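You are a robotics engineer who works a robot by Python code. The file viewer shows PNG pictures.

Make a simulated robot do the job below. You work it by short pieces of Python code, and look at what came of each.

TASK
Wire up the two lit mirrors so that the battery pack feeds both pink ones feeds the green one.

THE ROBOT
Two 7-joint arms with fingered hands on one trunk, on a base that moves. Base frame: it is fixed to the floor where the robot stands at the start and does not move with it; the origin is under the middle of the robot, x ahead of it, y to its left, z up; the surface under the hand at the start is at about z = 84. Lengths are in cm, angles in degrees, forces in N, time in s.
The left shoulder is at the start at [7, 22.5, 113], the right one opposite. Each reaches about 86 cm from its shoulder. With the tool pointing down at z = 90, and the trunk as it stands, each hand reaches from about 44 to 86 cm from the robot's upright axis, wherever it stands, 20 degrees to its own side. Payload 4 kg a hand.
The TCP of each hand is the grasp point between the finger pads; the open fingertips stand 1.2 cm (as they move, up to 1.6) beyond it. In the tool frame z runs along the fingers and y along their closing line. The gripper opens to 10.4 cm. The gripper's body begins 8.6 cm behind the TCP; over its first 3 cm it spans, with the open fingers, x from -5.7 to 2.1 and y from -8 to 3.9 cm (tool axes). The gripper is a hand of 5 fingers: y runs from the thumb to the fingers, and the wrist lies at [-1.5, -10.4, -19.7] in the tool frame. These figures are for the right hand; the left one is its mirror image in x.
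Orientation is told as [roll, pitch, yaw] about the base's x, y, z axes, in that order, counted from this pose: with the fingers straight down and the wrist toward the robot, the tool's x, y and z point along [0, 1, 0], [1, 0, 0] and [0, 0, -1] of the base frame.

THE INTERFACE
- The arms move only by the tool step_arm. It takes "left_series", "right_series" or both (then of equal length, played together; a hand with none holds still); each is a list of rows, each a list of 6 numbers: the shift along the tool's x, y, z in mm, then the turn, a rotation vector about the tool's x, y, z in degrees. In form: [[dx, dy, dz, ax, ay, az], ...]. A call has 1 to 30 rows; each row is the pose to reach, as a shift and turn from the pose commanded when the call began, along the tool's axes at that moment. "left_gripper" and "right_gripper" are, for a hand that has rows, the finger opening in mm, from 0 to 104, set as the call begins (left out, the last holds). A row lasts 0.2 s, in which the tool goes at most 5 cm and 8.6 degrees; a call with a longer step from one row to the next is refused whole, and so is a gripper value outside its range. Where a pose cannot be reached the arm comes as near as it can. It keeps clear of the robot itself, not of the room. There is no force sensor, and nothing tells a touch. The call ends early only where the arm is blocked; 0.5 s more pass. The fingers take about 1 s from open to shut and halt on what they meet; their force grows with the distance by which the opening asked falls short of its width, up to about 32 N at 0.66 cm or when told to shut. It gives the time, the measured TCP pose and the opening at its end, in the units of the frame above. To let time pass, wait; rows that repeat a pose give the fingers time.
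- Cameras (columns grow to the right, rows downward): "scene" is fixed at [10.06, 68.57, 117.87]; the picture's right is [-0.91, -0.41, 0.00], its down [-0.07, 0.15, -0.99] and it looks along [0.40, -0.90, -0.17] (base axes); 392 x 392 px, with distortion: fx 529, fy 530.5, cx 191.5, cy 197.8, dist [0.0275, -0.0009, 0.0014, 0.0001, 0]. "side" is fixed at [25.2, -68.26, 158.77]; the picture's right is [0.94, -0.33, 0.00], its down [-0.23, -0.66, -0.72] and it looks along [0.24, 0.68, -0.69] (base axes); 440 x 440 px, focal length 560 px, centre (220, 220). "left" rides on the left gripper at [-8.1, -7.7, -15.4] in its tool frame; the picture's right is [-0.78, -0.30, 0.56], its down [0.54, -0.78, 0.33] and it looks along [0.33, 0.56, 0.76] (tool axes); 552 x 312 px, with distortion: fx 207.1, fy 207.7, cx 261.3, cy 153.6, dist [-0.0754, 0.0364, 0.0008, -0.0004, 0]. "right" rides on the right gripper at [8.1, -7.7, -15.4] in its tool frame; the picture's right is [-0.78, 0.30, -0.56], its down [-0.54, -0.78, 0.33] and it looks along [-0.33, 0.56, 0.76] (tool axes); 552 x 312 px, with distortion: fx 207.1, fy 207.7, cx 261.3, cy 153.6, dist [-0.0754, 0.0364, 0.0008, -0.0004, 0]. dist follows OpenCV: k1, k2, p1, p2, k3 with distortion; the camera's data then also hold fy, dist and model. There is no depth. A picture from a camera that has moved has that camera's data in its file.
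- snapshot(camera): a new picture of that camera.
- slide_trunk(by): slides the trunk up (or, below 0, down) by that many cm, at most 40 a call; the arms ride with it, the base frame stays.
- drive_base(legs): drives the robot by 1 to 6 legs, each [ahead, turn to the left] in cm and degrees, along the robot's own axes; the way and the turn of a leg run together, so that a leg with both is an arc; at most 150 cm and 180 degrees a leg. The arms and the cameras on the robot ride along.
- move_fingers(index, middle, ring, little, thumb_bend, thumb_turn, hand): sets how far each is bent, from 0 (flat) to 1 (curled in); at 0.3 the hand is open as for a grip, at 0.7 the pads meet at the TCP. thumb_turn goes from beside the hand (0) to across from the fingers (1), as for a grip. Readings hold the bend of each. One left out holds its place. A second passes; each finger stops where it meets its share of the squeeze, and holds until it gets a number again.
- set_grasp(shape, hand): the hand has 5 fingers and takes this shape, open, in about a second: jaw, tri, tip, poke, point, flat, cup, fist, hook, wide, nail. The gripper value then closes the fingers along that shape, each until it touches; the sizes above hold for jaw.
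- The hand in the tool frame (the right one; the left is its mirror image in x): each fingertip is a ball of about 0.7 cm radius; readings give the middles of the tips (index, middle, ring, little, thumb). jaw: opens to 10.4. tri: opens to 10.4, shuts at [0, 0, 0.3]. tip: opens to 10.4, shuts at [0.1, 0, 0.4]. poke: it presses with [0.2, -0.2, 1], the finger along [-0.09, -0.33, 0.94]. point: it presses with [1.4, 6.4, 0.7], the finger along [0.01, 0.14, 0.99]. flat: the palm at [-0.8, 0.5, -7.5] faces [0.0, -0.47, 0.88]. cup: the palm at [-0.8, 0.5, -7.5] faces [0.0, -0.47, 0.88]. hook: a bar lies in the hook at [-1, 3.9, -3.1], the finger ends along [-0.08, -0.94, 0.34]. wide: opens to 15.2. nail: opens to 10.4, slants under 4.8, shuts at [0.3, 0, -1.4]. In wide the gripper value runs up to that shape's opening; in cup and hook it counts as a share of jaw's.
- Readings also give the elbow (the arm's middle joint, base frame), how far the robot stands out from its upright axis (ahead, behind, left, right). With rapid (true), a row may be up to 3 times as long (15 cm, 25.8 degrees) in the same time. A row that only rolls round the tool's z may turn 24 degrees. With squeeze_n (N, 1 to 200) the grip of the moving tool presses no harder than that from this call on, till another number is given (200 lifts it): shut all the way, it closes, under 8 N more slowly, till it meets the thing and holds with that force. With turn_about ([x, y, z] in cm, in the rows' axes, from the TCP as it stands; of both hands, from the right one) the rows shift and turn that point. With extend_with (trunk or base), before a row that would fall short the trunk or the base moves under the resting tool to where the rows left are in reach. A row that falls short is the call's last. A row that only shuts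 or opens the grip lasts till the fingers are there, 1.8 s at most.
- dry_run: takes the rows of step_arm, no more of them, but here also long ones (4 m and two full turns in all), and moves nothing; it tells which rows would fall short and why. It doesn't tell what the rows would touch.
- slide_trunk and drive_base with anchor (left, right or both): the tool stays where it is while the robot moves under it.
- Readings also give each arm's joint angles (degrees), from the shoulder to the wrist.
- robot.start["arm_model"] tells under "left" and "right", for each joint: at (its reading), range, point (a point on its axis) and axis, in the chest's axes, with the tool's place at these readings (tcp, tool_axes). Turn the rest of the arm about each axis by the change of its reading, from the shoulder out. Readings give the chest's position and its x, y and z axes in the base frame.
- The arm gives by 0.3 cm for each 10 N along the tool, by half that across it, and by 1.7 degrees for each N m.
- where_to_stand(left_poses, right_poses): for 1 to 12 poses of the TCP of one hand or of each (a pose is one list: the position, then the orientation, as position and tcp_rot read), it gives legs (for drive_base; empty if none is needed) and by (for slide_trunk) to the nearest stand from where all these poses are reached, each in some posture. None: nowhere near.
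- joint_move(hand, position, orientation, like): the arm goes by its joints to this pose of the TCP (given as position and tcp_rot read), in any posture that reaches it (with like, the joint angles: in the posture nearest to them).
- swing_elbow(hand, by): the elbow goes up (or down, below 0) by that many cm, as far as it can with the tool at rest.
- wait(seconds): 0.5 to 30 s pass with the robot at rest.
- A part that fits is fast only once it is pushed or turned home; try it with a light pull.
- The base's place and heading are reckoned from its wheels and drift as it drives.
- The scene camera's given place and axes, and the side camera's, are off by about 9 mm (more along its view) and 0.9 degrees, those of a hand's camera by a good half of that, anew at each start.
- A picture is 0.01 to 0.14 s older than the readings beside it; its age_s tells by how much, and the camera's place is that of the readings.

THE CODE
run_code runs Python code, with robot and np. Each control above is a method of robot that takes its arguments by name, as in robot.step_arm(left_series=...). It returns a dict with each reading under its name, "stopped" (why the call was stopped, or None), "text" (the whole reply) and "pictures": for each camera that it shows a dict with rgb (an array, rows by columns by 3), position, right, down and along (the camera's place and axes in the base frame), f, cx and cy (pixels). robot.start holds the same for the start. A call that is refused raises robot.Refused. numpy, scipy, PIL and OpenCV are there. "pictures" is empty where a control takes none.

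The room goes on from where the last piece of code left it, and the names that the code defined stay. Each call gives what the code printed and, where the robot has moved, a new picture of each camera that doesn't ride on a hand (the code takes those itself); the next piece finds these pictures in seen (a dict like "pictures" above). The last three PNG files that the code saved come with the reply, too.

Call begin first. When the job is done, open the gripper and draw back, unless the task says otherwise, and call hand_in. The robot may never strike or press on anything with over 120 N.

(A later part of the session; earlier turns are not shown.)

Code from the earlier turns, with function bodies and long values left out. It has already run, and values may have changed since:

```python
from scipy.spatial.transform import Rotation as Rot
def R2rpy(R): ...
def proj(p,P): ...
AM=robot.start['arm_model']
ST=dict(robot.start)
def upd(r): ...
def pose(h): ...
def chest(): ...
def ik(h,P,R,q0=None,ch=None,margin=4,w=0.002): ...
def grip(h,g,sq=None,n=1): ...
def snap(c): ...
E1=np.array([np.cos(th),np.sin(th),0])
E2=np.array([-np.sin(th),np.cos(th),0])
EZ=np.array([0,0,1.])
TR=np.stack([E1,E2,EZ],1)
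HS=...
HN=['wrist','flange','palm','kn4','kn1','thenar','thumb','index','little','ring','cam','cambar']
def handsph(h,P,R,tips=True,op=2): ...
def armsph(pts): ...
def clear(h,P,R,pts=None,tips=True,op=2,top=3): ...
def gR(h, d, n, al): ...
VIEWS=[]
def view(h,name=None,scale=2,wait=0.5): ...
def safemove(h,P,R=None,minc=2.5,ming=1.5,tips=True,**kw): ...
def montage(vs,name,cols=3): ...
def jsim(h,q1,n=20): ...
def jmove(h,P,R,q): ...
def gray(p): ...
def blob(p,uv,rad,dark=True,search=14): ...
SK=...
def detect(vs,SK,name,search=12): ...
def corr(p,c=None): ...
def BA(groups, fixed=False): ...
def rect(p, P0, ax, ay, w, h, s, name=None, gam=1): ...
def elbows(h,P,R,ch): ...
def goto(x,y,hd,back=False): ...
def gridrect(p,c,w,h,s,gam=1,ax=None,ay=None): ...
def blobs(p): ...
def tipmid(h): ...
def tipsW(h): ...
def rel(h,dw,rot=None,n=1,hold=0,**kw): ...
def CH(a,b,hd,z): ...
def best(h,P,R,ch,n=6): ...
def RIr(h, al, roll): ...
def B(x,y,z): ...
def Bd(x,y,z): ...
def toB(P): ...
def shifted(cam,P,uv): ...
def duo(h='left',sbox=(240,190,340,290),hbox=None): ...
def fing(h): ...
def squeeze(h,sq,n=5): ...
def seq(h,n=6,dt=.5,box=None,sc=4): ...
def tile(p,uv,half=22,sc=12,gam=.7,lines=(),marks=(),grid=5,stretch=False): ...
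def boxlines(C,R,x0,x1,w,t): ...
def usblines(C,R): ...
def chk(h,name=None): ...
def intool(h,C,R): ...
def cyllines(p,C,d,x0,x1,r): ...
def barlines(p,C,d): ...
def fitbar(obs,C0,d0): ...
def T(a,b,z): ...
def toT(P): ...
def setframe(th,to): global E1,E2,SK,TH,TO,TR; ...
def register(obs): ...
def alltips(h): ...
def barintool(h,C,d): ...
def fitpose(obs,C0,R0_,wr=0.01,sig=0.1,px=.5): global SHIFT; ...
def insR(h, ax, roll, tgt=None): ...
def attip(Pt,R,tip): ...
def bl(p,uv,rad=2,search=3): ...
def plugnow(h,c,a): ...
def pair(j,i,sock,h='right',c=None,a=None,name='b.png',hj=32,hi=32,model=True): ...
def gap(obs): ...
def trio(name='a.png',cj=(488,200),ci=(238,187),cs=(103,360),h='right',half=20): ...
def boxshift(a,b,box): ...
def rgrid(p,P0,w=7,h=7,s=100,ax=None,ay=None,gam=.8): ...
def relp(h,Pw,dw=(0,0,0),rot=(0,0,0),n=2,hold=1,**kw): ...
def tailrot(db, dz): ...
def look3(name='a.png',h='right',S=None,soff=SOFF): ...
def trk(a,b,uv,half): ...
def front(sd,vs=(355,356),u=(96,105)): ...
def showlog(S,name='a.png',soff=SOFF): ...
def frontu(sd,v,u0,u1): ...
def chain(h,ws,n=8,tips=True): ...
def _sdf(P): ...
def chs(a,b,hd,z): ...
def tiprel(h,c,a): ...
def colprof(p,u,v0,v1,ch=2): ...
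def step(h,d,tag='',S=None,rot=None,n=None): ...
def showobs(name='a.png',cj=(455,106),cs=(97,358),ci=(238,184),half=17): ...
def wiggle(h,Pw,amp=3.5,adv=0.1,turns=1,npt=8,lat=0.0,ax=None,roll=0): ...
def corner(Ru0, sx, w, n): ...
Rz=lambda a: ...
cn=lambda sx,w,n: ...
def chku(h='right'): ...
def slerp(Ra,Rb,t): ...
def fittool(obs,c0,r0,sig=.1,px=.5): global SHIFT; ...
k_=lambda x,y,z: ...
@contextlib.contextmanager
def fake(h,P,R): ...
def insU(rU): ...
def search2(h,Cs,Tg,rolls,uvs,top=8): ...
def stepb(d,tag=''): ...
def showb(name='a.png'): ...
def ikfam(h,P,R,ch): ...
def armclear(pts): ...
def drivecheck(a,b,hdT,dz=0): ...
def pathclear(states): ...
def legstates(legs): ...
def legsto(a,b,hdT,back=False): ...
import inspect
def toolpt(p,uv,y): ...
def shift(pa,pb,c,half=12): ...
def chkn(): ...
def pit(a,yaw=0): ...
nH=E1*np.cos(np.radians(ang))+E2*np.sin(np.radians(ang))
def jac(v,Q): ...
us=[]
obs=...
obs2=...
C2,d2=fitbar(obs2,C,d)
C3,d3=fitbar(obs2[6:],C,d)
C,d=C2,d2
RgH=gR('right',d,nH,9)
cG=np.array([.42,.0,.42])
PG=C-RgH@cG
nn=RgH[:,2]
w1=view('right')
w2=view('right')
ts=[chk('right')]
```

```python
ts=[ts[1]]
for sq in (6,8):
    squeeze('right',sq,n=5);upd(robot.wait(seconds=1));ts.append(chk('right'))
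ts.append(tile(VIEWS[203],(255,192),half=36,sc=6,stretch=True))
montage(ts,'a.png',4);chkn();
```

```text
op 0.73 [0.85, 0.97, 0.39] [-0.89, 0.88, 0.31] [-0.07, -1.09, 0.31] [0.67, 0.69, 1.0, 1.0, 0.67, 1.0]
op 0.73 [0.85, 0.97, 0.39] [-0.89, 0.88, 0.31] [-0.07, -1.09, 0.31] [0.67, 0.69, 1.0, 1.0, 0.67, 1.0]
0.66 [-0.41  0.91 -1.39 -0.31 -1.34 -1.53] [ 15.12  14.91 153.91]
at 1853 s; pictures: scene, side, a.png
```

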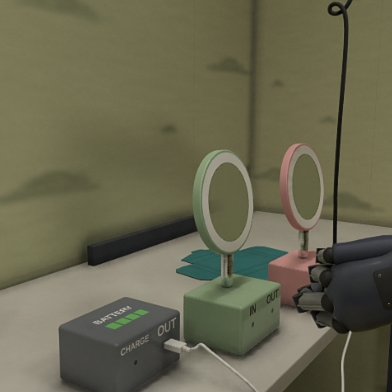

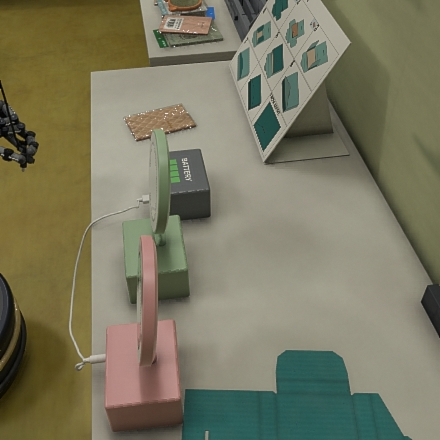

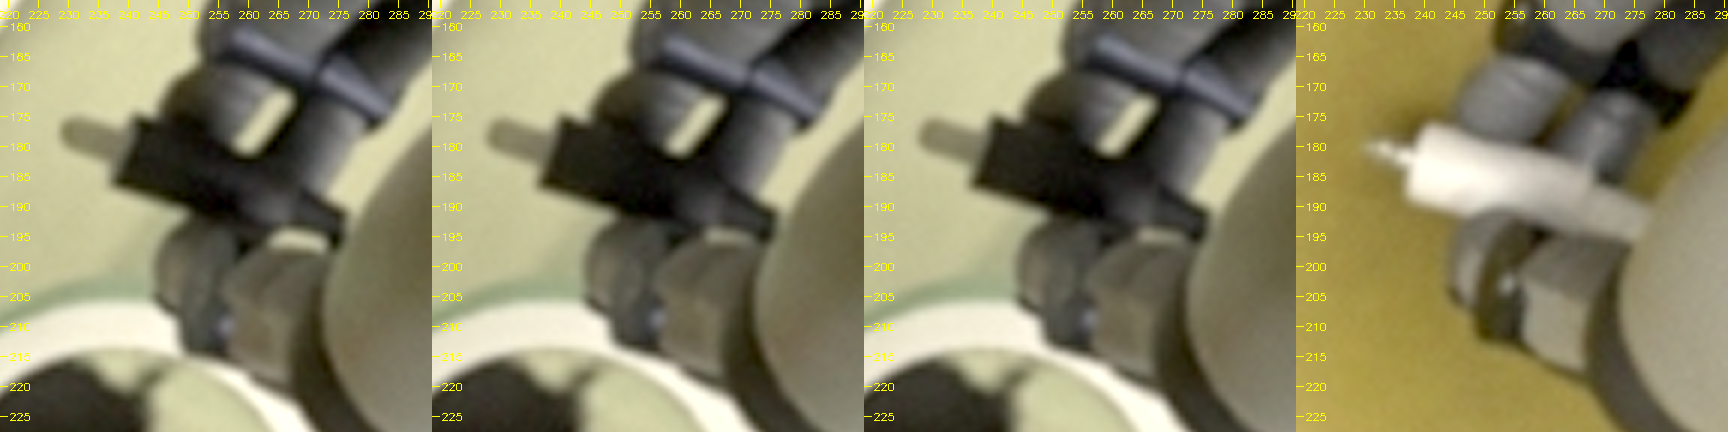

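```python
ts=[ts[2]];va=VIEWS[-2]
squeeze('right',11,n=5);upd(robot.wait(seconds=1));ts.append(chk('right'));vb=VIEWS[-1]
upd(robot.wait(seconds=15));ts.append(chk('right'));vc=VIEWS[-1]
print(va['hand'],trk(va,vb,(236,180),9),trk(va,vc,(236,180),9))
montage(ts+[chkn()],'a.png',4)
```

```text
op 0.71 [0.85, 0.97, 0.39] [-0.84, 0.95, 0.35] [-0.07, -1.09, 0.31] [0.67, 0.68, 0.99, 1.0, 0.67, 1.0]
op 0.59 [0.85, 0.97, 0.39] [-0.94, 0.92, 0.47] [-0.07, -1.09, 0.31] [0.67, 0.68, 0.95, 0.96, 0.67, 1.0]
right [ 0.1  -0.06] [ 4.19 -5.14]
0.7 [-0.41  0.91 -1.39 -0.25 -1.29 -1.54] [ 15.13  14.92 153.91]
at 1870 s; pictures: scene, side, a.png
```

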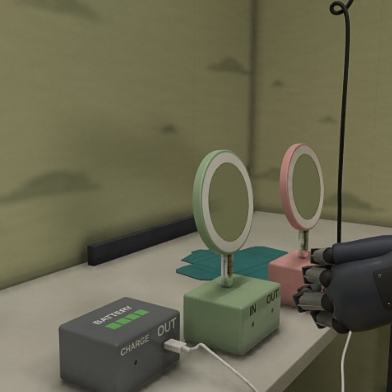

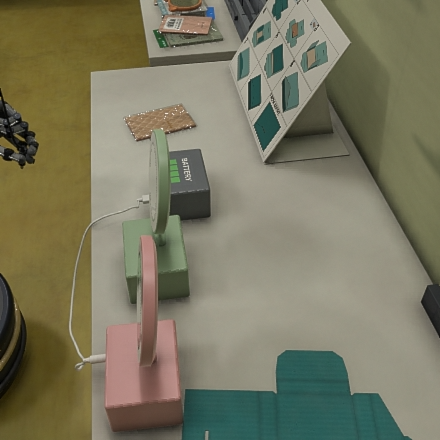

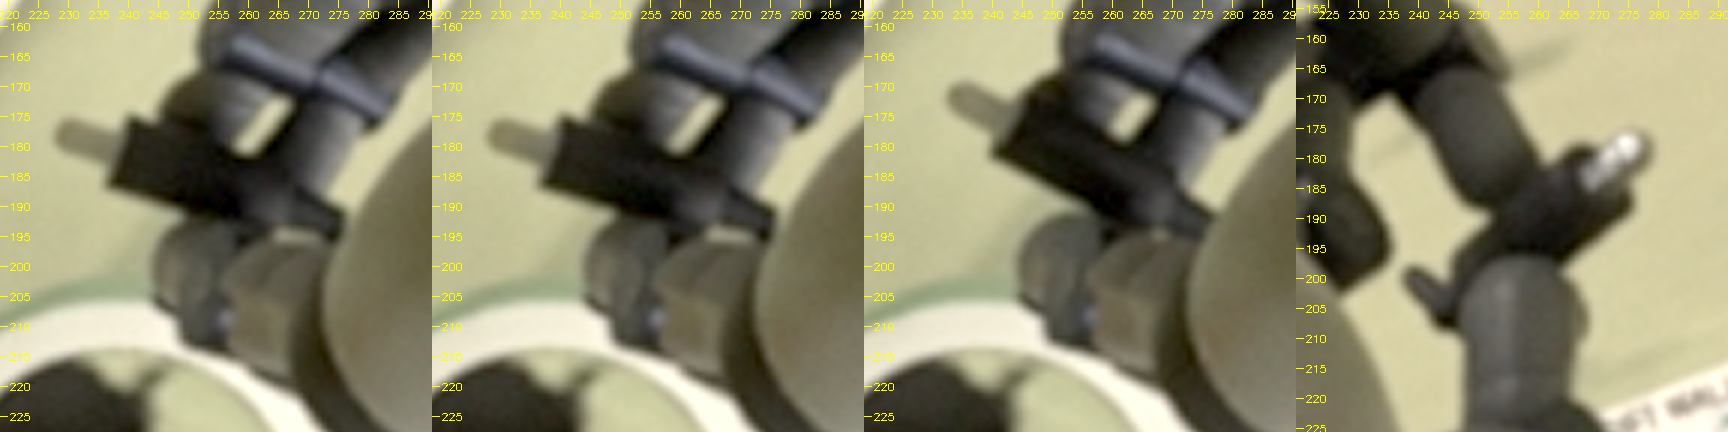

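```python
print(AM['right']['range'])
def axR(h,tgt,roll,al=90):
    # tool z (al=90) along tgt; roll 0: index side up; roll>0: thumb up
    s=1 if h=='right' else -1
    up=EZ*np.cos(np.radians(roll))-s*E2*np.sin(np.radians(roll))
    return gR(h,tgt,-up,al)
for roll in range(-180,180,30):
    R_=axR('right',E1,roll);P_=SK['gIN']-E1*1.85
    c=clear('right',P_,R_,None,False,1.0)
    out=[]
    for st in [(-40,20,-4),(-40,45,-4),(-42,5,0)]:
        for z in (105,118,130):
            b=best('right',P_,R_,chs(*st,z),n=4)
            if b: out.append((b[0],st,z,b[1]))
    out.sort(key=lambda x:-x[0])
    print(roll,'y',(R_[:,1]@TR).round(1),c[:2],out[:2])
```

```text
[[-66.0, 170.0], [-23.0, 147.0], [-147.0, 147.0], [2.0, 144.0], [-164.0, 164.0], [-115.0, 115.0], [-172.0, 172.0]]
-180 y [-0.  1.  0.] [(2.1, 'table', 'kn1'), (3.7, 'gbox', 'ring')] [(70, (-40, 45, -4), 105, [48, 56, -51, 72, -14, 33, -9]), (51, (-40, 20, -4), 105, [63, 43, -79, 93, -57, -11, 38])]
-150 y [-0.   0.9  0.5] [(0.6, 'table', 'thenar'), (3.7, 'gbox', 'ring')] [(65, (-40, 45, -4), 105, [53, 55, -68, 67, 35, 43, -25]), (57, (-40, 20, -4), 105, [54, 39, -73, 87, -98, -27, 94])]
-120 y [-0.   0.5  0.9] [(-0.1, 'table', 'thenar'), (3.7, 'gbox', 'ring')] [(64, (-40, 45, -4), 105, [43, 49, -55, 66, 49, 49, -18]), (55, (-40, 20, -4), 105, [48, 32, -70, 82, -98, -46, 114])]
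-90 y [-0. -0.  1.] [(-0.2, 'table', 'thenar'), (3.7, 'gbox', 'ring')] [(61, (-40, 45, -4), 105, [31, 38, -34, 68, 55, 45, -10]), (43, (-40, 20, -4), 105, [42, 23, -64, 77, -94, -59, 129])]
-60 y [-0.  -0.5  0.9] [(-0.1, 'table', 'thenar'), (3.7, 'gbox', 'ring')] [(48, (-40, 45, -4), 105, [25, 25, -18, 75, 68, 38, -10]), (42, (-40, 45, -4), 118, [34, 24, -45, 44, 70, 63, 10])]
-30 y [ 0.  -0.9  0.5] [(0.5, 'table', 'kn4'), (3.7, 'gbox', 'ring')] [(43, (-40, 45, -4), 105, [24, 20, -16, 82, 101, 40, -21]), (42, (-40, 45, -4), 118, [26, 19, -28, 58, 82, 51, 11])]
0 y [ 0. -1.  0.] [(-1.3, 'table', 'little'), (3.7, 'gbox', 'ring')] [(44, (-40, 45, -4), 118, [25, 21, -28, 70, 115, 50, 5]), (32, (-40, 45, -4), 130, [32, 12, -35, 34, 92, 50, 41])]
30 y [ 0.  -0.9 -0.5] [(-2.0, 'table', 'little'), (3.7, 'gbox', 'ring')] [(39, (-40, 45, -4), 130, [26, 16, -26, 54, 124, 38, 28]), (18, (-40, 45, -4), 105, [30, -5, 11, 94, -31, -52, 132])]
60 y [-0.  -0.5 -0.9] [(-1.3, 'table', 'little'), (3.7, 'gbox', 'ring')] [(18, (-40, 20, -4), 105, [107, 12, -129, 91, 44, -69, -98]), (18, (-42, 5, 0), 105, [100, -5, -121, 71, 50, -75, -104])]
90 y [-0. -0. -1.] [(-0.2, 'table', 'index'), (3.7, 'gbox', 'ring')] [(30, (-40, 45, -4), 105, [64, 57, -65, 92, -134, 48, 39]), (30, (-42, 5, 0), 118, [65, 7, -88, 70, 14, -64, -98])]
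120 y [-0.   0.5 -0.9] [(0.0, 'table', 'index'), (3.7, 'gbox', 'ring')] [(68, (-40, 45, -4), 118, [54, 55, -70, 76, -95, 17, 22]), (57, (-40, 45, -4), 105, [63, 60, -64, 87, -101, 33, 33])]
150 y [-0.   0.9 -0.5] [(1.0, 'table', 'index'), (3.7, 'gbox', 'ring')] [(65, (-40, 45, -4), 105, [68, 62, -76, 79, -37, 23, -1]), (64, (-40, 45, -4), 118, [47, 52, -61, 66, -28, 26, -25])]
at 1870 s; pictures: none, as the robot has not moved
```

```python
grip('right',34,8,n=4)
rel('right',-RgH[:,2]*5,n=6,hold=1)
u0=view('right',wait=2);montage([tile(u0,(235,195),half=36,sc=6,stretch=True),chkn()],'a.png',2)
print(HS.round(1).tolist(),HN)
for ia in (0,30,60,90,120,150):
    xi=E1*np.cos(np.radians(ia))+E2*np.sin(np.radians(ia))
    R_=gR('right',-EZ,-xi,115);P_=T(16,18,99.5)
    print(ia,best('right',P_,R_,chest()),clear('right',P_,R_,None,True,3.4)[0])
```

```text
0.7 [-0.41  0.91 -1.39 -0.26 -1.29 -1.47] [ 15.13  14.92 153.91]
[[-1.5, -10.4, -19.7, 5.5], [-1.5, -7.1, -15.3, 4.8], [-1.7, -3.8, -11.2, 4.2], [-3.5, 0.5, -7.5, 2.4], [0.2, 1.0, -7.0, 2.3], [0.0, -4.0, -7.0, 2.3], [0.0, -3.0, -3.5, 1.2], [0.3, 3.0, -3.3, 1.3], [-4.3, 2.5, -4.0, 1.1], [-2.7, 2.5, -3.0, 1.1], [8.1, -7.7, -15.4, 2.6], [4.5, -7.4, -15.4, 2.2]] ['wrist', 'flange', 'palm', 'kn4', 'kn1', 'thenar', 'thumb', 'index', 'little', 'ring', 'cam', 'cambar']
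0 (23, [41, 0, -72, 73, -5, -92, 132], [-20.0, 12.0, 119.0]) (16.6, 'table', 'itip')
30 (37, [54, 14, -90, 84, 11, -70, 124], [-21.0, 3.0, 124.0]) (16.1, 'table', 'itip')
60 (45, [51, 22, -82, 83, 23, -44, 86], [-25.0, 1.0, 124.0]) (15.7, 'table', 'itip')
90 (44, [58, 21, -87, 70, 76, -30, 21], [-22.0, -0.0, 127.0]) (15.6, 'gbox', 'little')
120 (32, [68, 9, -103, 43, -44, 46, 134], [-16.0, 4.0, 131.0]) (13.4, 'gdisc', 'kn4')
150 None (11.1, 'gdisc', 'wrist')
at 1878 s; pictures: scene, side, a.png
```

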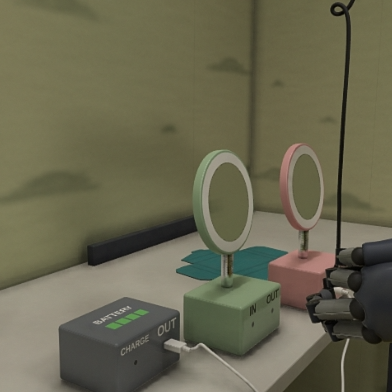

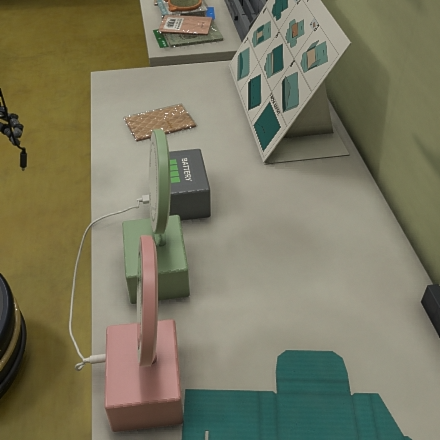

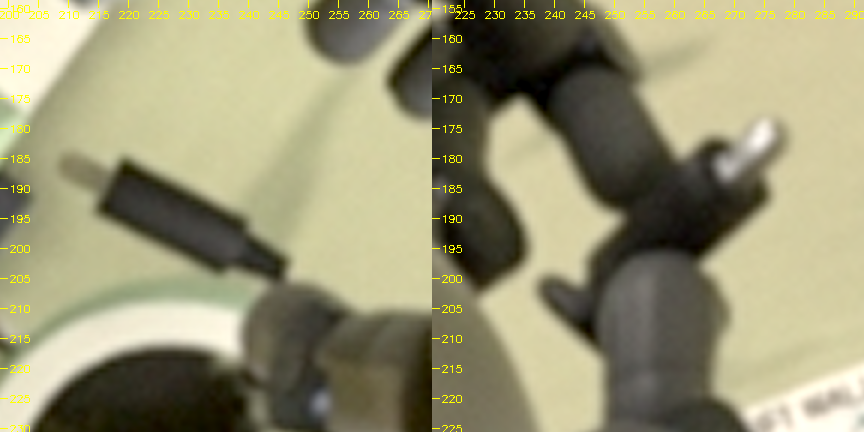

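```python
ia=70;xi=E1*np.cos(np.radians(ia))+E2*np.sin(np.radians(ia))
RP=gR('right',d,-xi,115);R0=pose('right')[1]
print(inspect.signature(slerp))
def sl(Ra,Rb,t): return Ra@Rot.from_rotvec(Rot.from_matrix(Ra.T@Rb).as_rotvec()*t).as_matrix()
Wp=[(T(7,20,100),sl(R0,RP,.15)),(T(7,14,101),sl(R0,RP,.6)),(C-xi*6.5+EZ*.5,RP)]
chain('right',Wp)
# distance of hand and forearm from the hanging cord
frm=pose('right');q=None;w=99
for P_,R_ in Wp:
    for t in np.linspace(0,1,6):
        p_=frm[0]+(P_-frm[0])*t;r_=sl(frm[1],R_,t);q,e,pts=ik('right',p_,r_,q,margin=1)
        Cs,r,nm=handsph('right',p_,r_,True,3.4);a_,b_,c_=armsph(pts);Cs=np.vstack([Cs,a_]);r=np.r_[r,b_]
        dd=np.linalg.norm((Cs-T(15,17,0))[:,:2],axis=1)-r;w=min(w,dd.min())
    print(round(w,1));w=99;frm=(P_,R_)
```

```text
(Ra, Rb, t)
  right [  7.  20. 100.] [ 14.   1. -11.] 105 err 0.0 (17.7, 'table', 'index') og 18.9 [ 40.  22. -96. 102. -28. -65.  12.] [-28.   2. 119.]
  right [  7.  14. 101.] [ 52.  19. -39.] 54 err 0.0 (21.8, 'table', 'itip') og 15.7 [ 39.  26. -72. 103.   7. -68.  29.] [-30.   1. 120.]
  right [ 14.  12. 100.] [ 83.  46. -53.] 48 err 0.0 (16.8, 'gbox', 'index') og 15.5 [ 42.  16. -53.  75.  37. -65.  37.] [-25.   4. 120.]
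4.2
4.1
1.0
at 1878 s; pictures: none, as the robot has not moved
```

```python
R0=np.array([[0,1.,0],[1,0,0],[0,0,-1]])
import types,builtins
def gl(code):
    import dis
    s={i.argval for i in dis.get_instructions(code) if i.opname=='LOAD_GLOBAL'}
    for c in code.co_consts:
        if isinstance(c,types.CodeType): s|=gl(c)
    return s
used={}
for k,f in list(globals().items()):
    if isinstance(f,types.FunctionType) and f.__globals__ is globals():
        for n in gl(f.__code__):
            v=globals().get(n)
            if n in globals() and not isinstance(v,(types.FunctionType,types.ModuleType,type)): used.setdefault(n,[]).append(k)
for n,k in used.items(): print(n,k[:5])
print(R2rpy(pose('right')[1]),ST['right_tcp_rot'],np.abs(pose('right')[1]-RgH).max())
```

```text
R0 ['rpy2R', 'R2rpy']
ST ['upd', 'pose', 'chest', 'ik', 'curpts']
AM ['fk', 'ik', 'iks', 'search', 'best']
robot ['grip', 'snap', 'move', 'dry', 'view']
TR ['T', 'toT', 'setframe', 'gap']
TO ['T', 'toT', 'register']
HS ['handsph']
HN ['handsph']
CAM ['lookpose']
VIEWS ['view', 'BA']
COR ['corr', 'BA']
SK ['BA', 'pair']
EZ ['elbows', 'RIr', 'insR', 'tailrot', 'look3']
E1 ['gridrect', 'RIr', 'insR', 'rgrid', 'tailrot']
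E2 ['gridrect', 'RIr', 'insR', 'rgrid', 'tailrot']
UL ['usblines', 'corner', 'k_']
UW ['usblines', 'corner', 'k_']
UT ['usblines', 'corner', 'k_']
ML ['usblines']
BM ['barlines']
BR ['barlines']
BL ['barlines']
BMR ['barlines']
SKT ['setframe', 'register']
TH ['register', 'chs', 'pathclear', 'legsto']
cR ['pair']
aR ['pair']
PB ['step']
log ['step', 'showlog', 'showobs', 'stepb', 'showb']
SD1 ['step']
OB ['_sdf0']
w0 ['corner']
Ru ['cn']
SD2 ['stepb']
xa ['pit']
R ['pit']
[-74.9  15.   36.1] [-74.9, 15.0, 36.1] 0.005779466501127706
at 1878 s; pictures: none, as the robot has not moved
```

```python
Ra_=pose('right')[1]
Wp=[(T(7,20,100),sl(Ra_,RP,.15)),(T(7,14,101),sl(Ra_,RP,.6)),(C-xi*6.5+EZ*.5,RP)]
chain('right',Wp)
def cordgap(h,Wp,Q,op=3.4):
    frm=pose(h);q=None;out=[]
    for P_,R_ in Wp:
        w=(99,)
        for t in np.linspace(0,1,6):
            p_=frm[0]+(P_-frm[0])*t;r_=sl(frm[1],R_,t);q,e,pts=ik(h,p_,r_,q,margin=1)
            Cs,r,nm=handsph(h,p_,r_,True,op);a_,b_,c_=armsph(pts);Cs=np.vstack([Cs,a_]);r=np.r_[r,b_]
            dd=np.linalg.norm((Cs-Q)[:,:2],axis=1)-r;w=min(w,(round(dd.min(),1),(nm+c_)[dd.argmin()],round(t,1)))
        out.append(w);frm=(P_,R_)
    print(out)
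cordgap('right',Wp,T(15,17,0))
```

```text
right [  7.  20. 100.] [-63.   7.  27.] 18 err 0.0 (19.2, 'table', 'itip') og 27.8 [ 34.  23. -89. 102. -30. -62.   6.] [-31.   4. 118.]
  right [  7.  14. 101.] [-22.  -1.  -6.] 54 err 0.0 (21.8, 'table', 'itip') og 28.8 [ 33.  24. -65. 103.   5. -69.  22.] [-31.   3. 118.]
  right [ 14.  12. 100.] [ 13.  11. -34.] 48 err 0.0 (16.8, 'gbox', 'index') og 27.3 [ 38.  13. -45.  75.  32. -68.  33.] [-25.   6. 119.]
[(np.float64(3.8), 'ttip', np.float64(0.0)), (np.float64(4.1), 'index', np.float64(1.0)), (np.float64(1.0), 'cam', np.float64(1.0))]
at 1878 s; pictures: none, as the robot has not moved
```

```python
RP=gR('right',-EZ,-xi,115)
Wp=[(T(7,20,100),sl(Ra_,RP,.15)),(T(7,14,101),sl(Ra_,RP,.6)),(C-xi*5.5+EZ*1.5,RP)]
cordgap('right',Wp,T(15,17,0))
for P_,R_ in Wp: safemove('right',P_,R_,minc=4,step=3,ang=8)
us=[view('right','b.png',wait=0)]
RP2=Rz(-28)@RP
safemove('right',C-Rz(-28)@xi*4.5+EZ*1.5,RP2,minc=4,step=3,ang=8);us.append(view('right',wait=0))
RP3=Rz(20)@RP
safemove('right',C-Rz(20)@xi*4.5+EZ*1.5,RP3,minc=4,step=3,ang=8);us.append(view('right',wait=0))
montage([tile(v,proj(corr(v),C)[0],half=26,sc=12,stretch=True,lines=barlines(v,C,d)) for v in us],'a.png',3);chkn();
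```

```text
[(np.float64(3.8), 'ttip', np.float64(0.0)), (np.float64(4.7), 'index', np.float64(1.0)), (np.float64(2.9), 'index', np.float64(0.4))]
moved right err 0.25 0.4
moved right err 0.26 0.5
moved right err 0.2 0.3
moved right err 0.1 0.4
moved right err 0.2 0.4
0.64 [-0.41  0.91 -1.39 -0.3  -1.36 -1.52] [ 15.07  15.08 153.85]
at 1886 s; pictures: scene, side, b.png, a.png
```

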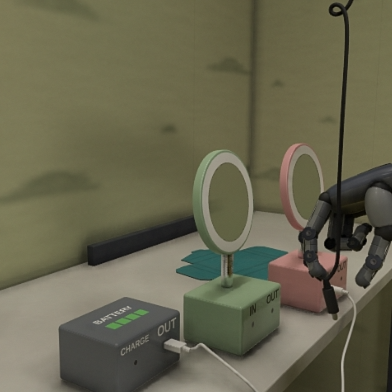

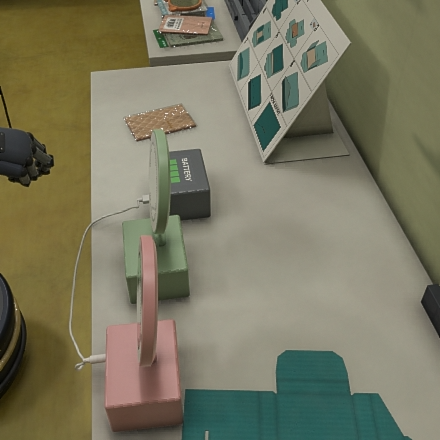

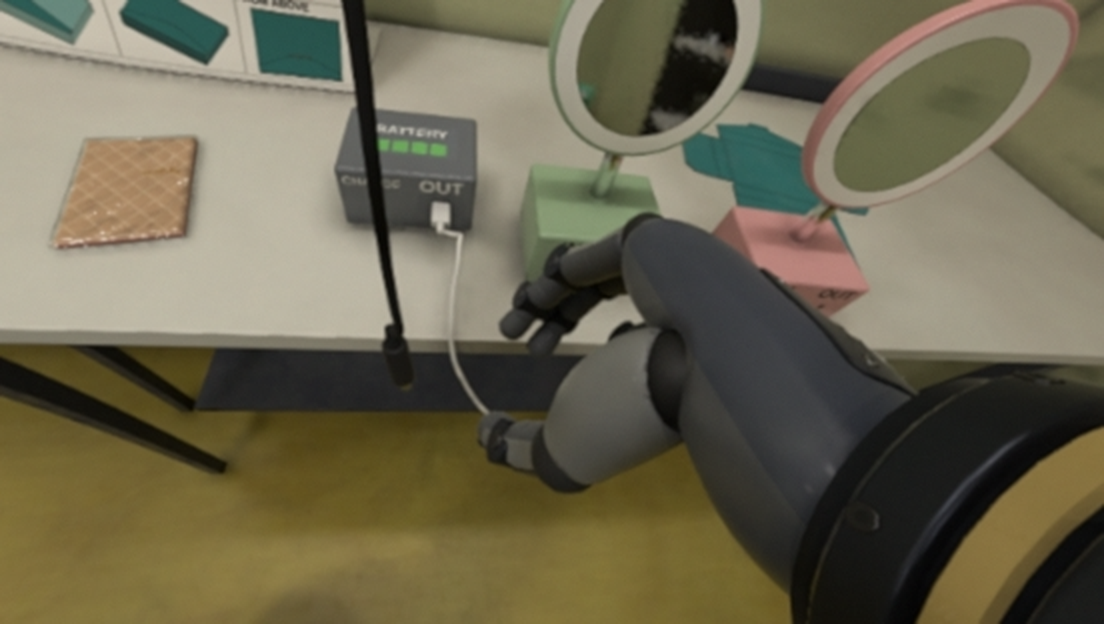

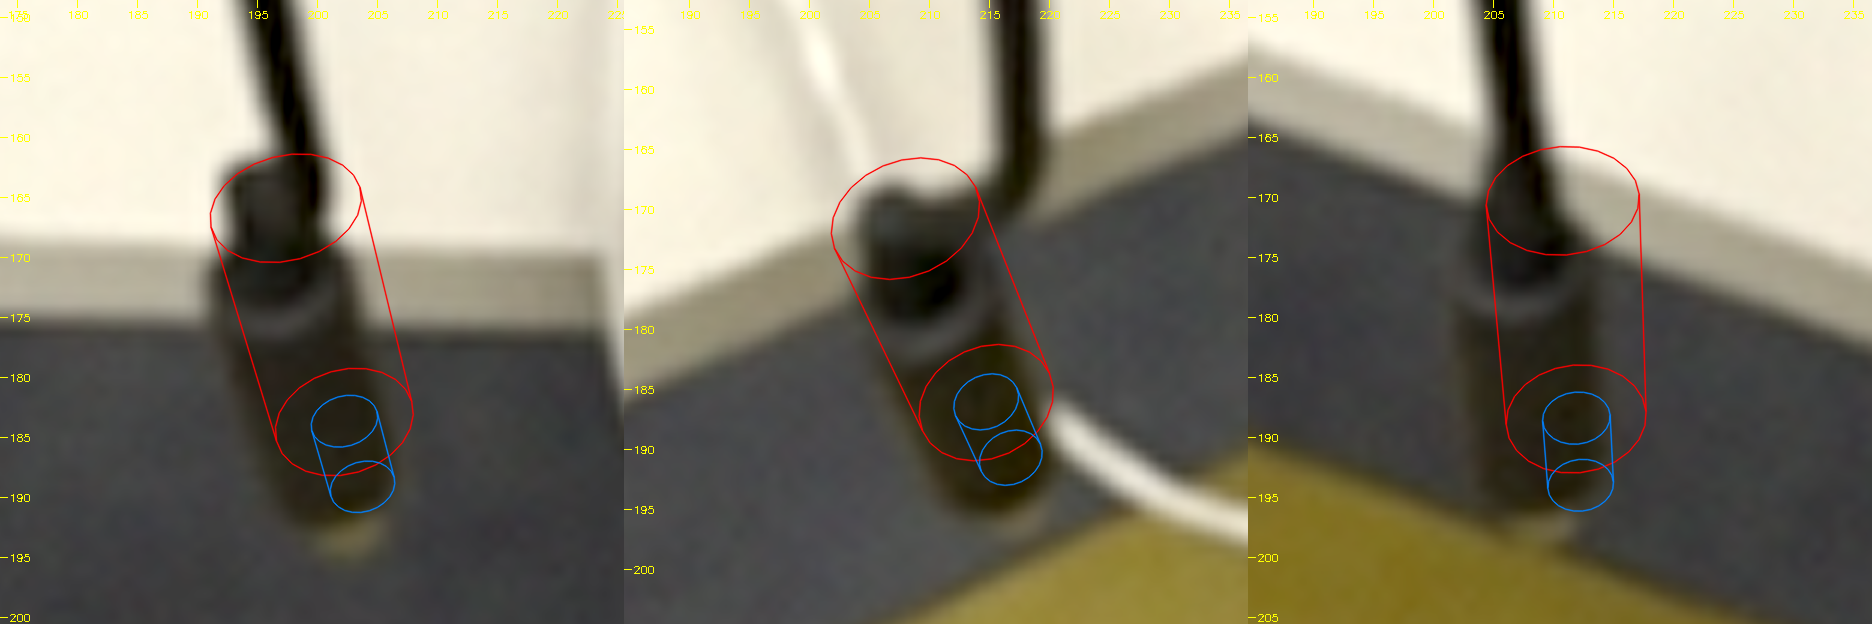

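```python
ob=[(us[0],-1.3,(196.8,172.3)),(us[0],1.3,(201.3,188.3)),(us[0],2.25,(202.8,192.8)),(us[1],-1.3,(209.5,177.5)),(us[1],1.3,(215.3,191.5)),(us[1],2.25,(217.2,195)),(us[2],-1.3,(207.8,175.8)),(us[2],1.3,(208.7,192.5)),(us[2],2.25,(208.8,196.5))]
C1,d1=fitbar(ob,C,d);print(toT(C1),d1@TR)
C,d=fitbar(ob+[(u0,2.25,(208.5,185.3)),(u0,1.3,(216.7,189.5)),(u0,-1.3,(237.5,199.5))],C,d);print(toT(C),d@TR)
xi2=Rz(10)@xi
dh=(d*.55-EZ*.45);dh-=xi2*(dh@xi2);dh/=np.linalg.norm(dh)
RP=gR('right',dh,-xi2,113)
PG=C-d*.2-RP@np.array([0,0,.35])
cordgap('right',[(PG-xi2*3,RP),(PG,RP)],T(14.7,17.2,0))
safemove('right',PG-xi2*3,RP,minc=4,step=1.5,ang=5);w1=view('right',wait=0)
safemove('right',PG-xi2*1.2,RP,minc=4,step=.7);w2=view('right');s2=snap('scene');barintool('right',C,d)
montage([tile(v,(245,188),half=32,sc=9,stretch=True,lines=barlines(v,C,d)) for v in (w1,w2)]+[tile(s2,(335,275),half=48,sc=6)],'a.png',3);chkn();
```

```text
res 0.64 0.34 shifts [ 0.01 -0.04 -0.   -0.04 -0.02 -0.01  0.03  0.06  0.01]
[15.78 18.13 98.73] [-0.19 -0.11 -0.98]
res 0.97 0.42 shifts [-0.01 -0.05 -0.02  0.04 -0.01  0.06 -0.04  0.03 -0.03  0.01  0.03 -0.01]
[15.71 18.12 98.97] [-0.19 -0.11 -0.98]
[(np.float64(1.6), 'ttip', np.float64(1.0)), (np.float64(0.6), 'thumb', np.float64(1.0))]
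moved right err 0.12 0.1
moved right err 0.18 0.3
centre [0.89 0.08 0.93] axis [-0.52 -0.08  0.85] alpha 121.3 yaw -4.6
0.64 [-0.41  0.91 -1.39 -0.3  -1.36 -1.52] [ 15.01  15.   153.85]
at 1888 s; pictures: scene, side, a.png
```

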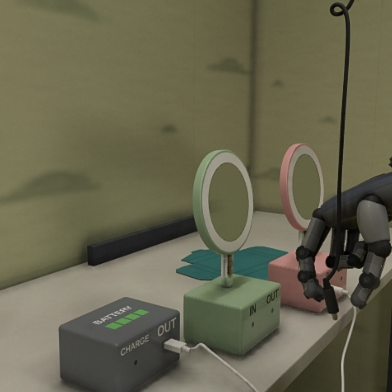

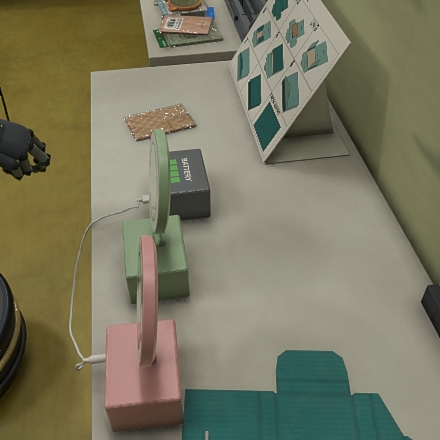

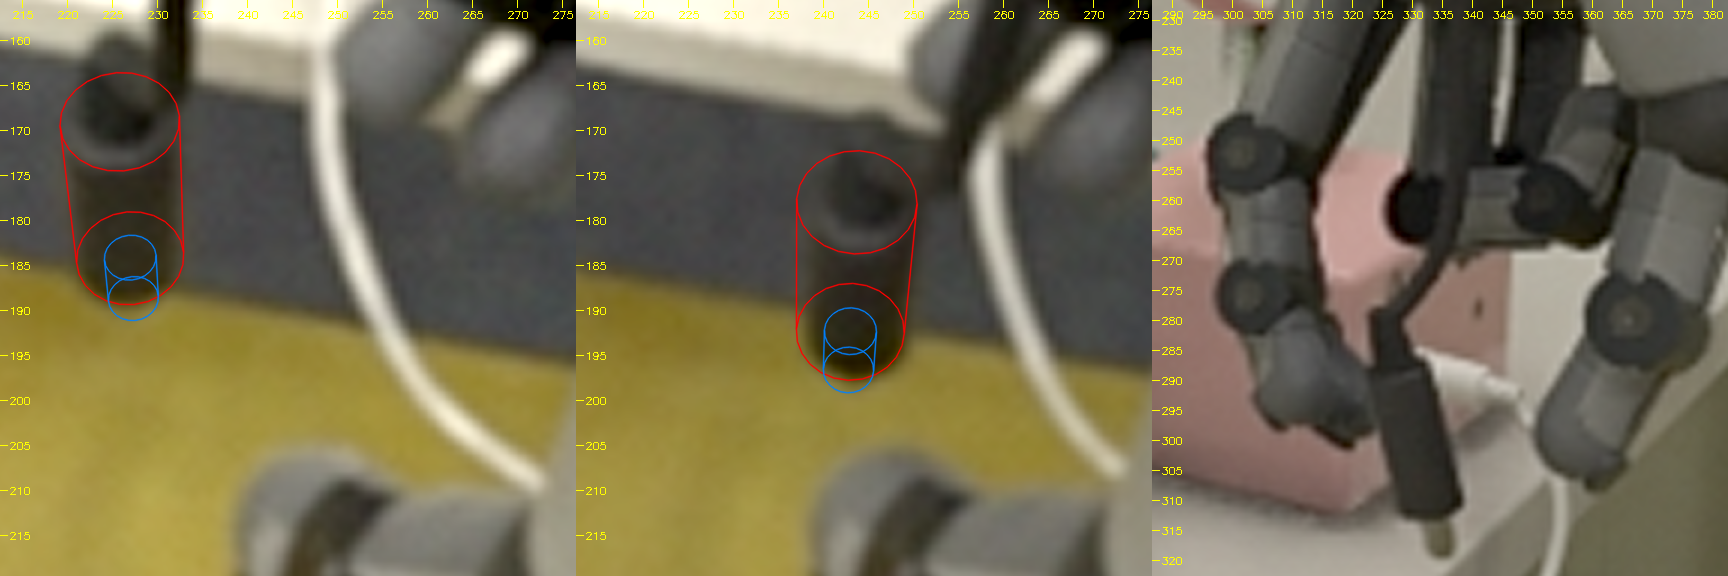

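```python
P_,R_=pose('right');c_,a_=barintool('right',C,d)
rel('right',R_@(c_-a_*.2-np.array([0,0,.35])),n=3,hold=1)
w1=view('right');s1=snap('scene');barintool('right',C,d)
grip('right',20,8,n=3);w2=view('right',wait=0);s2=snap('scene')
montage([tile(v,(255,188),half=32,sc=9,stretch=True,lines=barlines(v,C,d)) for v in (w1,w2)]+[tile(s,(335,275),half=48,sc=6) for s in (s1,s2)],'a.png',2);chkn();
```

```text
centre [0.89 0.08 0.93] axis [-0.52 -0.08  0.85] alpha 121.3 yaw -4.6
centre [-0.09 -0.15  0.62] axis [-0.52 -0.08  0.85] alpha 121.3 yaw -4.6
0.64 [-0.41  0.91 -1.39 -0.3  -1.36 -1.52] [ 15.02  15.   153.85]
at 1891 s; pictures: scene, side, a.png
```

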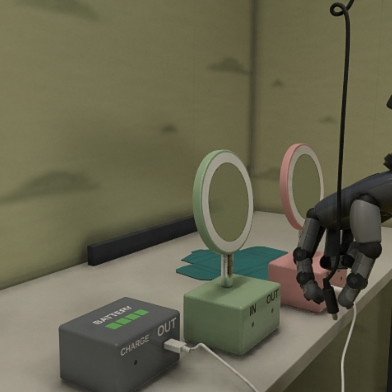

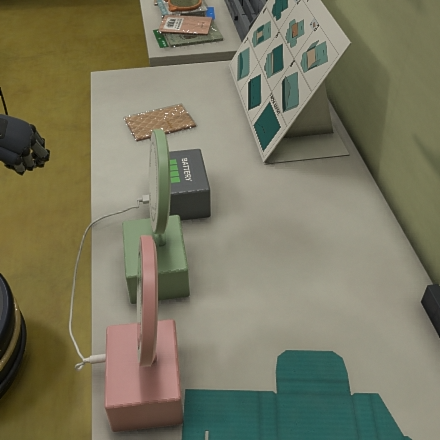

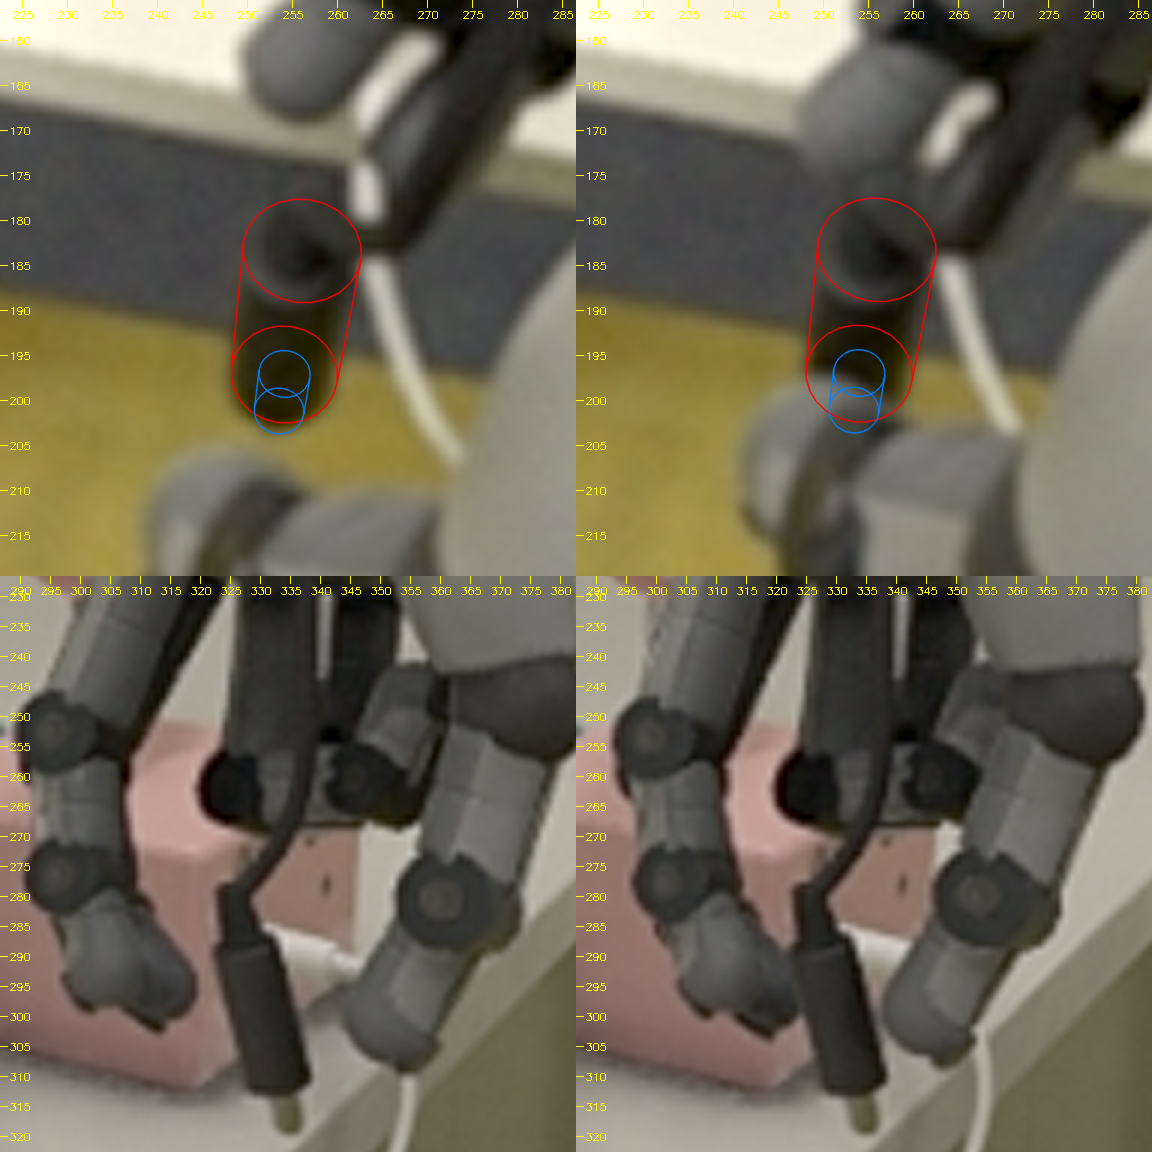

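```python
P_,R_=pose('right')
Rn_=R_@Rot.from_euler('y',-10,degrees=True).as_matrix();print(np.degrees(np.arctan2((Rn_.T@d)[2],(Rn_.T@d)[0])))
relp('right',C-d*.2,dw=R_@np.array([0,-.1,0]),rot=R_[:,1]*-10,n=4)
ts=[chk('right')];s0=snap('scene')
grip('right',0,4,n=8);upd(robot.wait(seconds=.5));ts.append(chk('right'));s1=snap('scene')
squeeze('right',8,n=5);ts.append(chk('right'));s2=snap('scene')
montage(ts+[tile(s,(332,288),half=36,sc=6) for s in (s0,s1,s2)],'a.png',3);chkn();
```

```text
111.26440584927356
op 1.93 [0.92, 1.64, 0.41] [-0.89, 1.71, 0.48] [0.01, -1.79, 0.35] [0.63, 0.62, 0.95, 0.96, 0.63, 1.0]
op 0.01 [0.88, 0.71, 0.44] [-0.89, 0.72, 0.59] [0.04, -1.08, 0.45] [0.69, 0.69, 0.99, 1.0, 0.7, 1.0]
op 0.01 [1.02, 0.69, 0.4] [-0.95, 0.2, 0.22] [-0.03, -0.73, 0.27] [0.69, 0.72, 1.0, 1.0, 0.71, 1.0]
0.65 [-0.41  0.91 -1.39 -0.28 -1.26 -1.47] [ 15.01  15.01 153.85]
at 1897 s; pictures: scene, side, a.png
```

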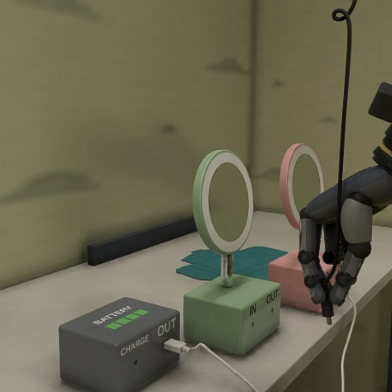

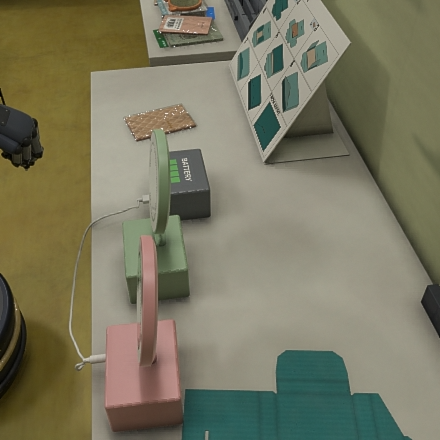

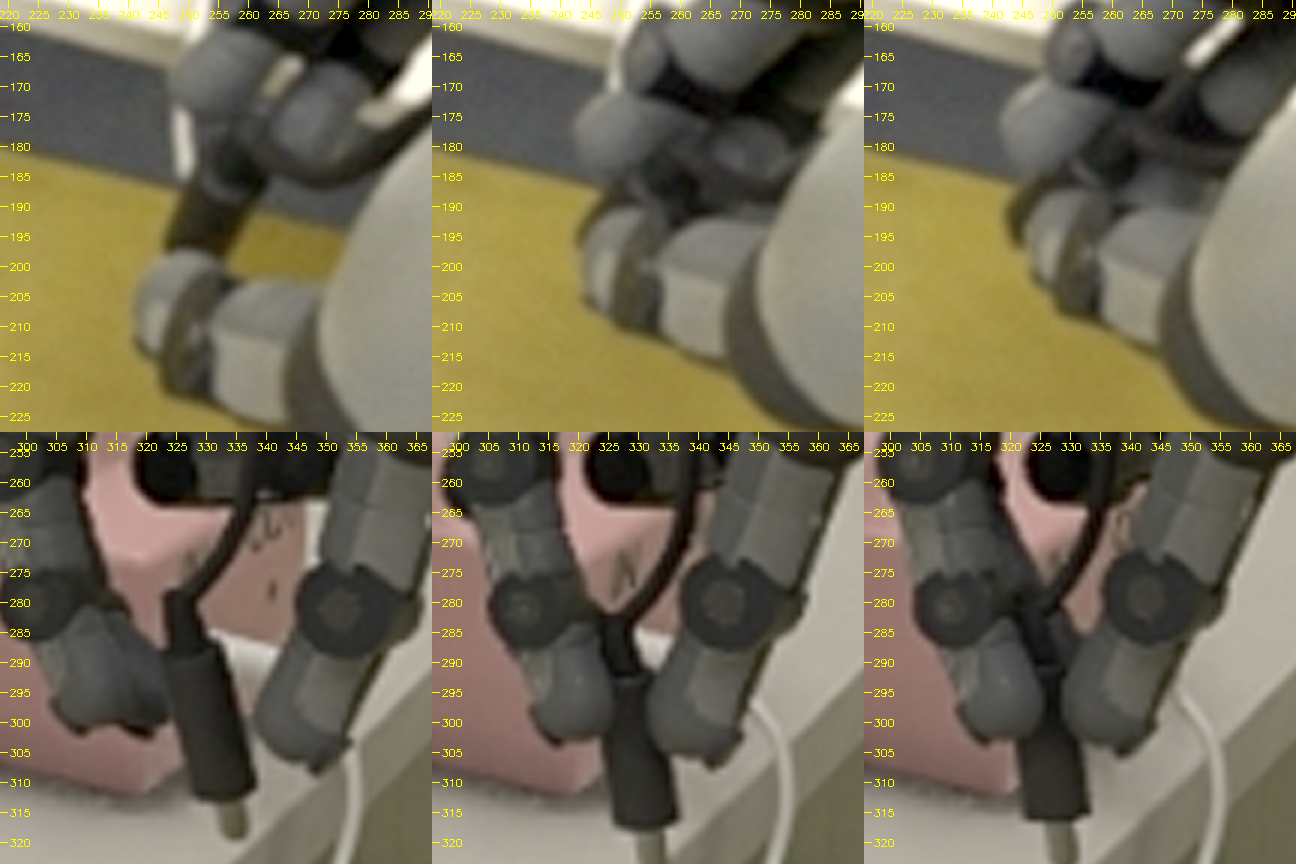

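```python
def circ(h):
    t=np.array(ST[h+'_fingertips'])[[0,1,4],:2];A_=2*(t[1:]-t[0]);b_=(t[1:]**2).sum(1)-(t[0]**2).sum();c=np.linalg.solve(A_,b_);print('circ',c,np.linalg.norm(t[0]-c).round(2));return c
circ('right');ts=[];ss=[]
squeeze('right',12,n=5);ts.append(chk('right'));ss.append(snap('scene'));circ('right')
upd(robot.wait(seconds=12));ts.append(chk('right'));ss.append(snap('scene'));circ('right')
print(trk(ss[0],ss[1],(328,316),8))
montage(ts+[chkn()]+[tile(s,(332,295),half=36,sc=6) for s in [s2]+ss],'a.png',3)
```

```text
circ [0.07 0.29] 1.03
op 0.01 [1.06, 0.63, 0.38] [-0.95, 0.2, 0.22] [-0.04, -0.34, 0.18] [0.7, 0.72, 1.0, 1.0, 0.72, 1.0]
circ [-0.01  0.74] 1.08
op 0.01 [1.06, 0.63, 0.38] [-0.95, 0.2, 0.22] [-0.04, -0.34, 0.18] [0.7, 0.72, 1.0, 1.0, 0.72, 1.0]
circ [-0.01  0.74] 1.08
[-0.49 -0.17]
0.67 [-0.41  0.91 -1.39 -0.16 -1.28 -1.56] [ 15.01  15.01 153.85]
at 1910 s; pictures: scene, side, a.png
```

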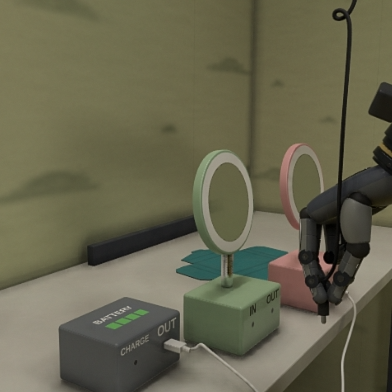

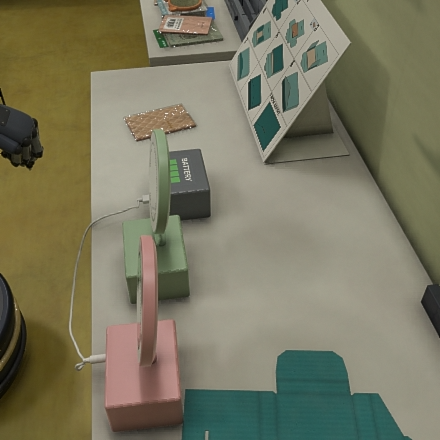

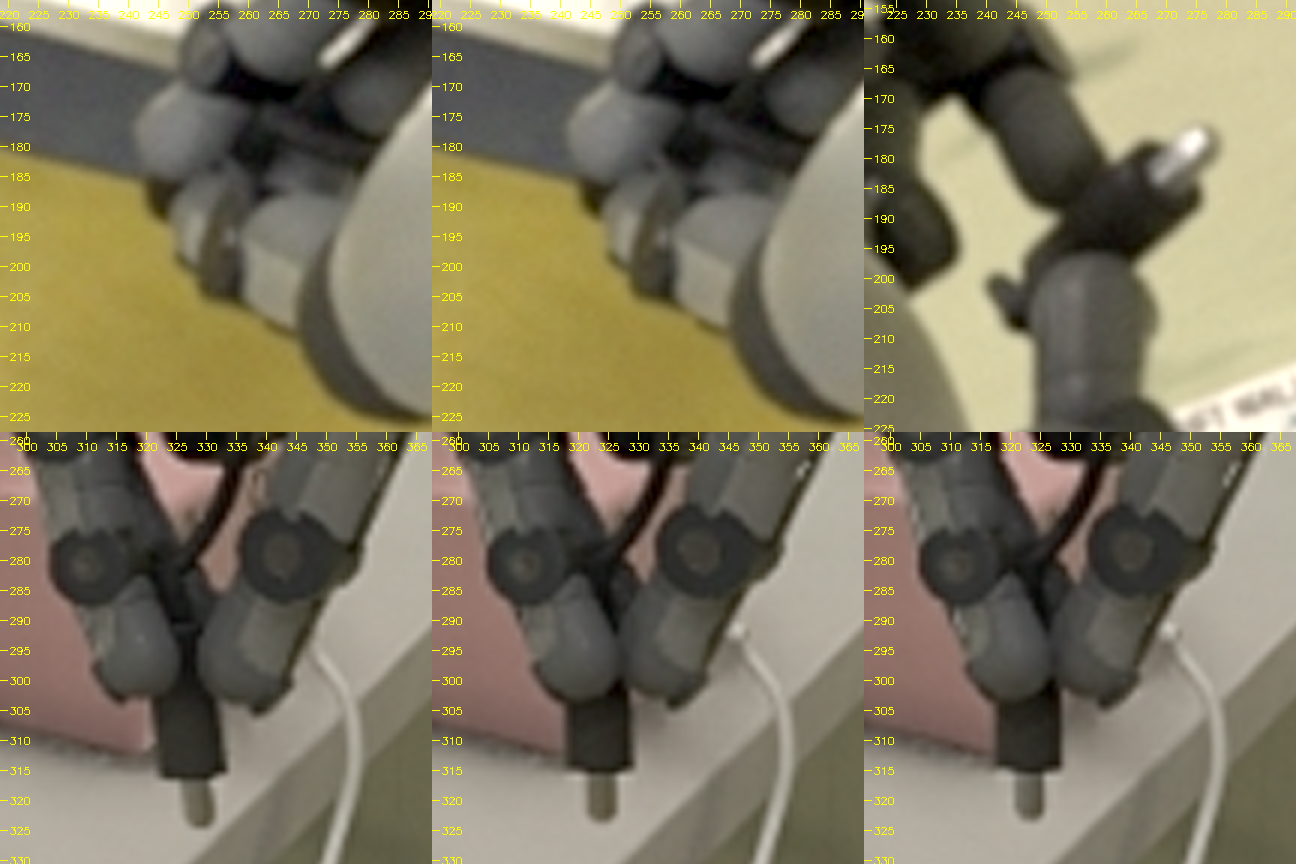

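```python
grip('right',22,8,n=4);upd(robot.wait(seconds=1))
ts=[chk('right')];s0=snap('scene')
montage(ts+[tile(s0,(332,295),half=36,sc=6),chkn()],'a.png',3)
```

```text
op 2.26 [0.95, 1.9, 0.42] [-0.9, 1.75, 0.41] [0.02, -1.9, 0.19] [0.61, 0.62, 0.95, 0.96, 0.61, 1.0]
0.68 [-0.41  0.91 -1.39 -0.16 -1.28 -1.56] [ 15.01  15.01 153.85]
at 1913 s; pictures: scene, side, a.png
```

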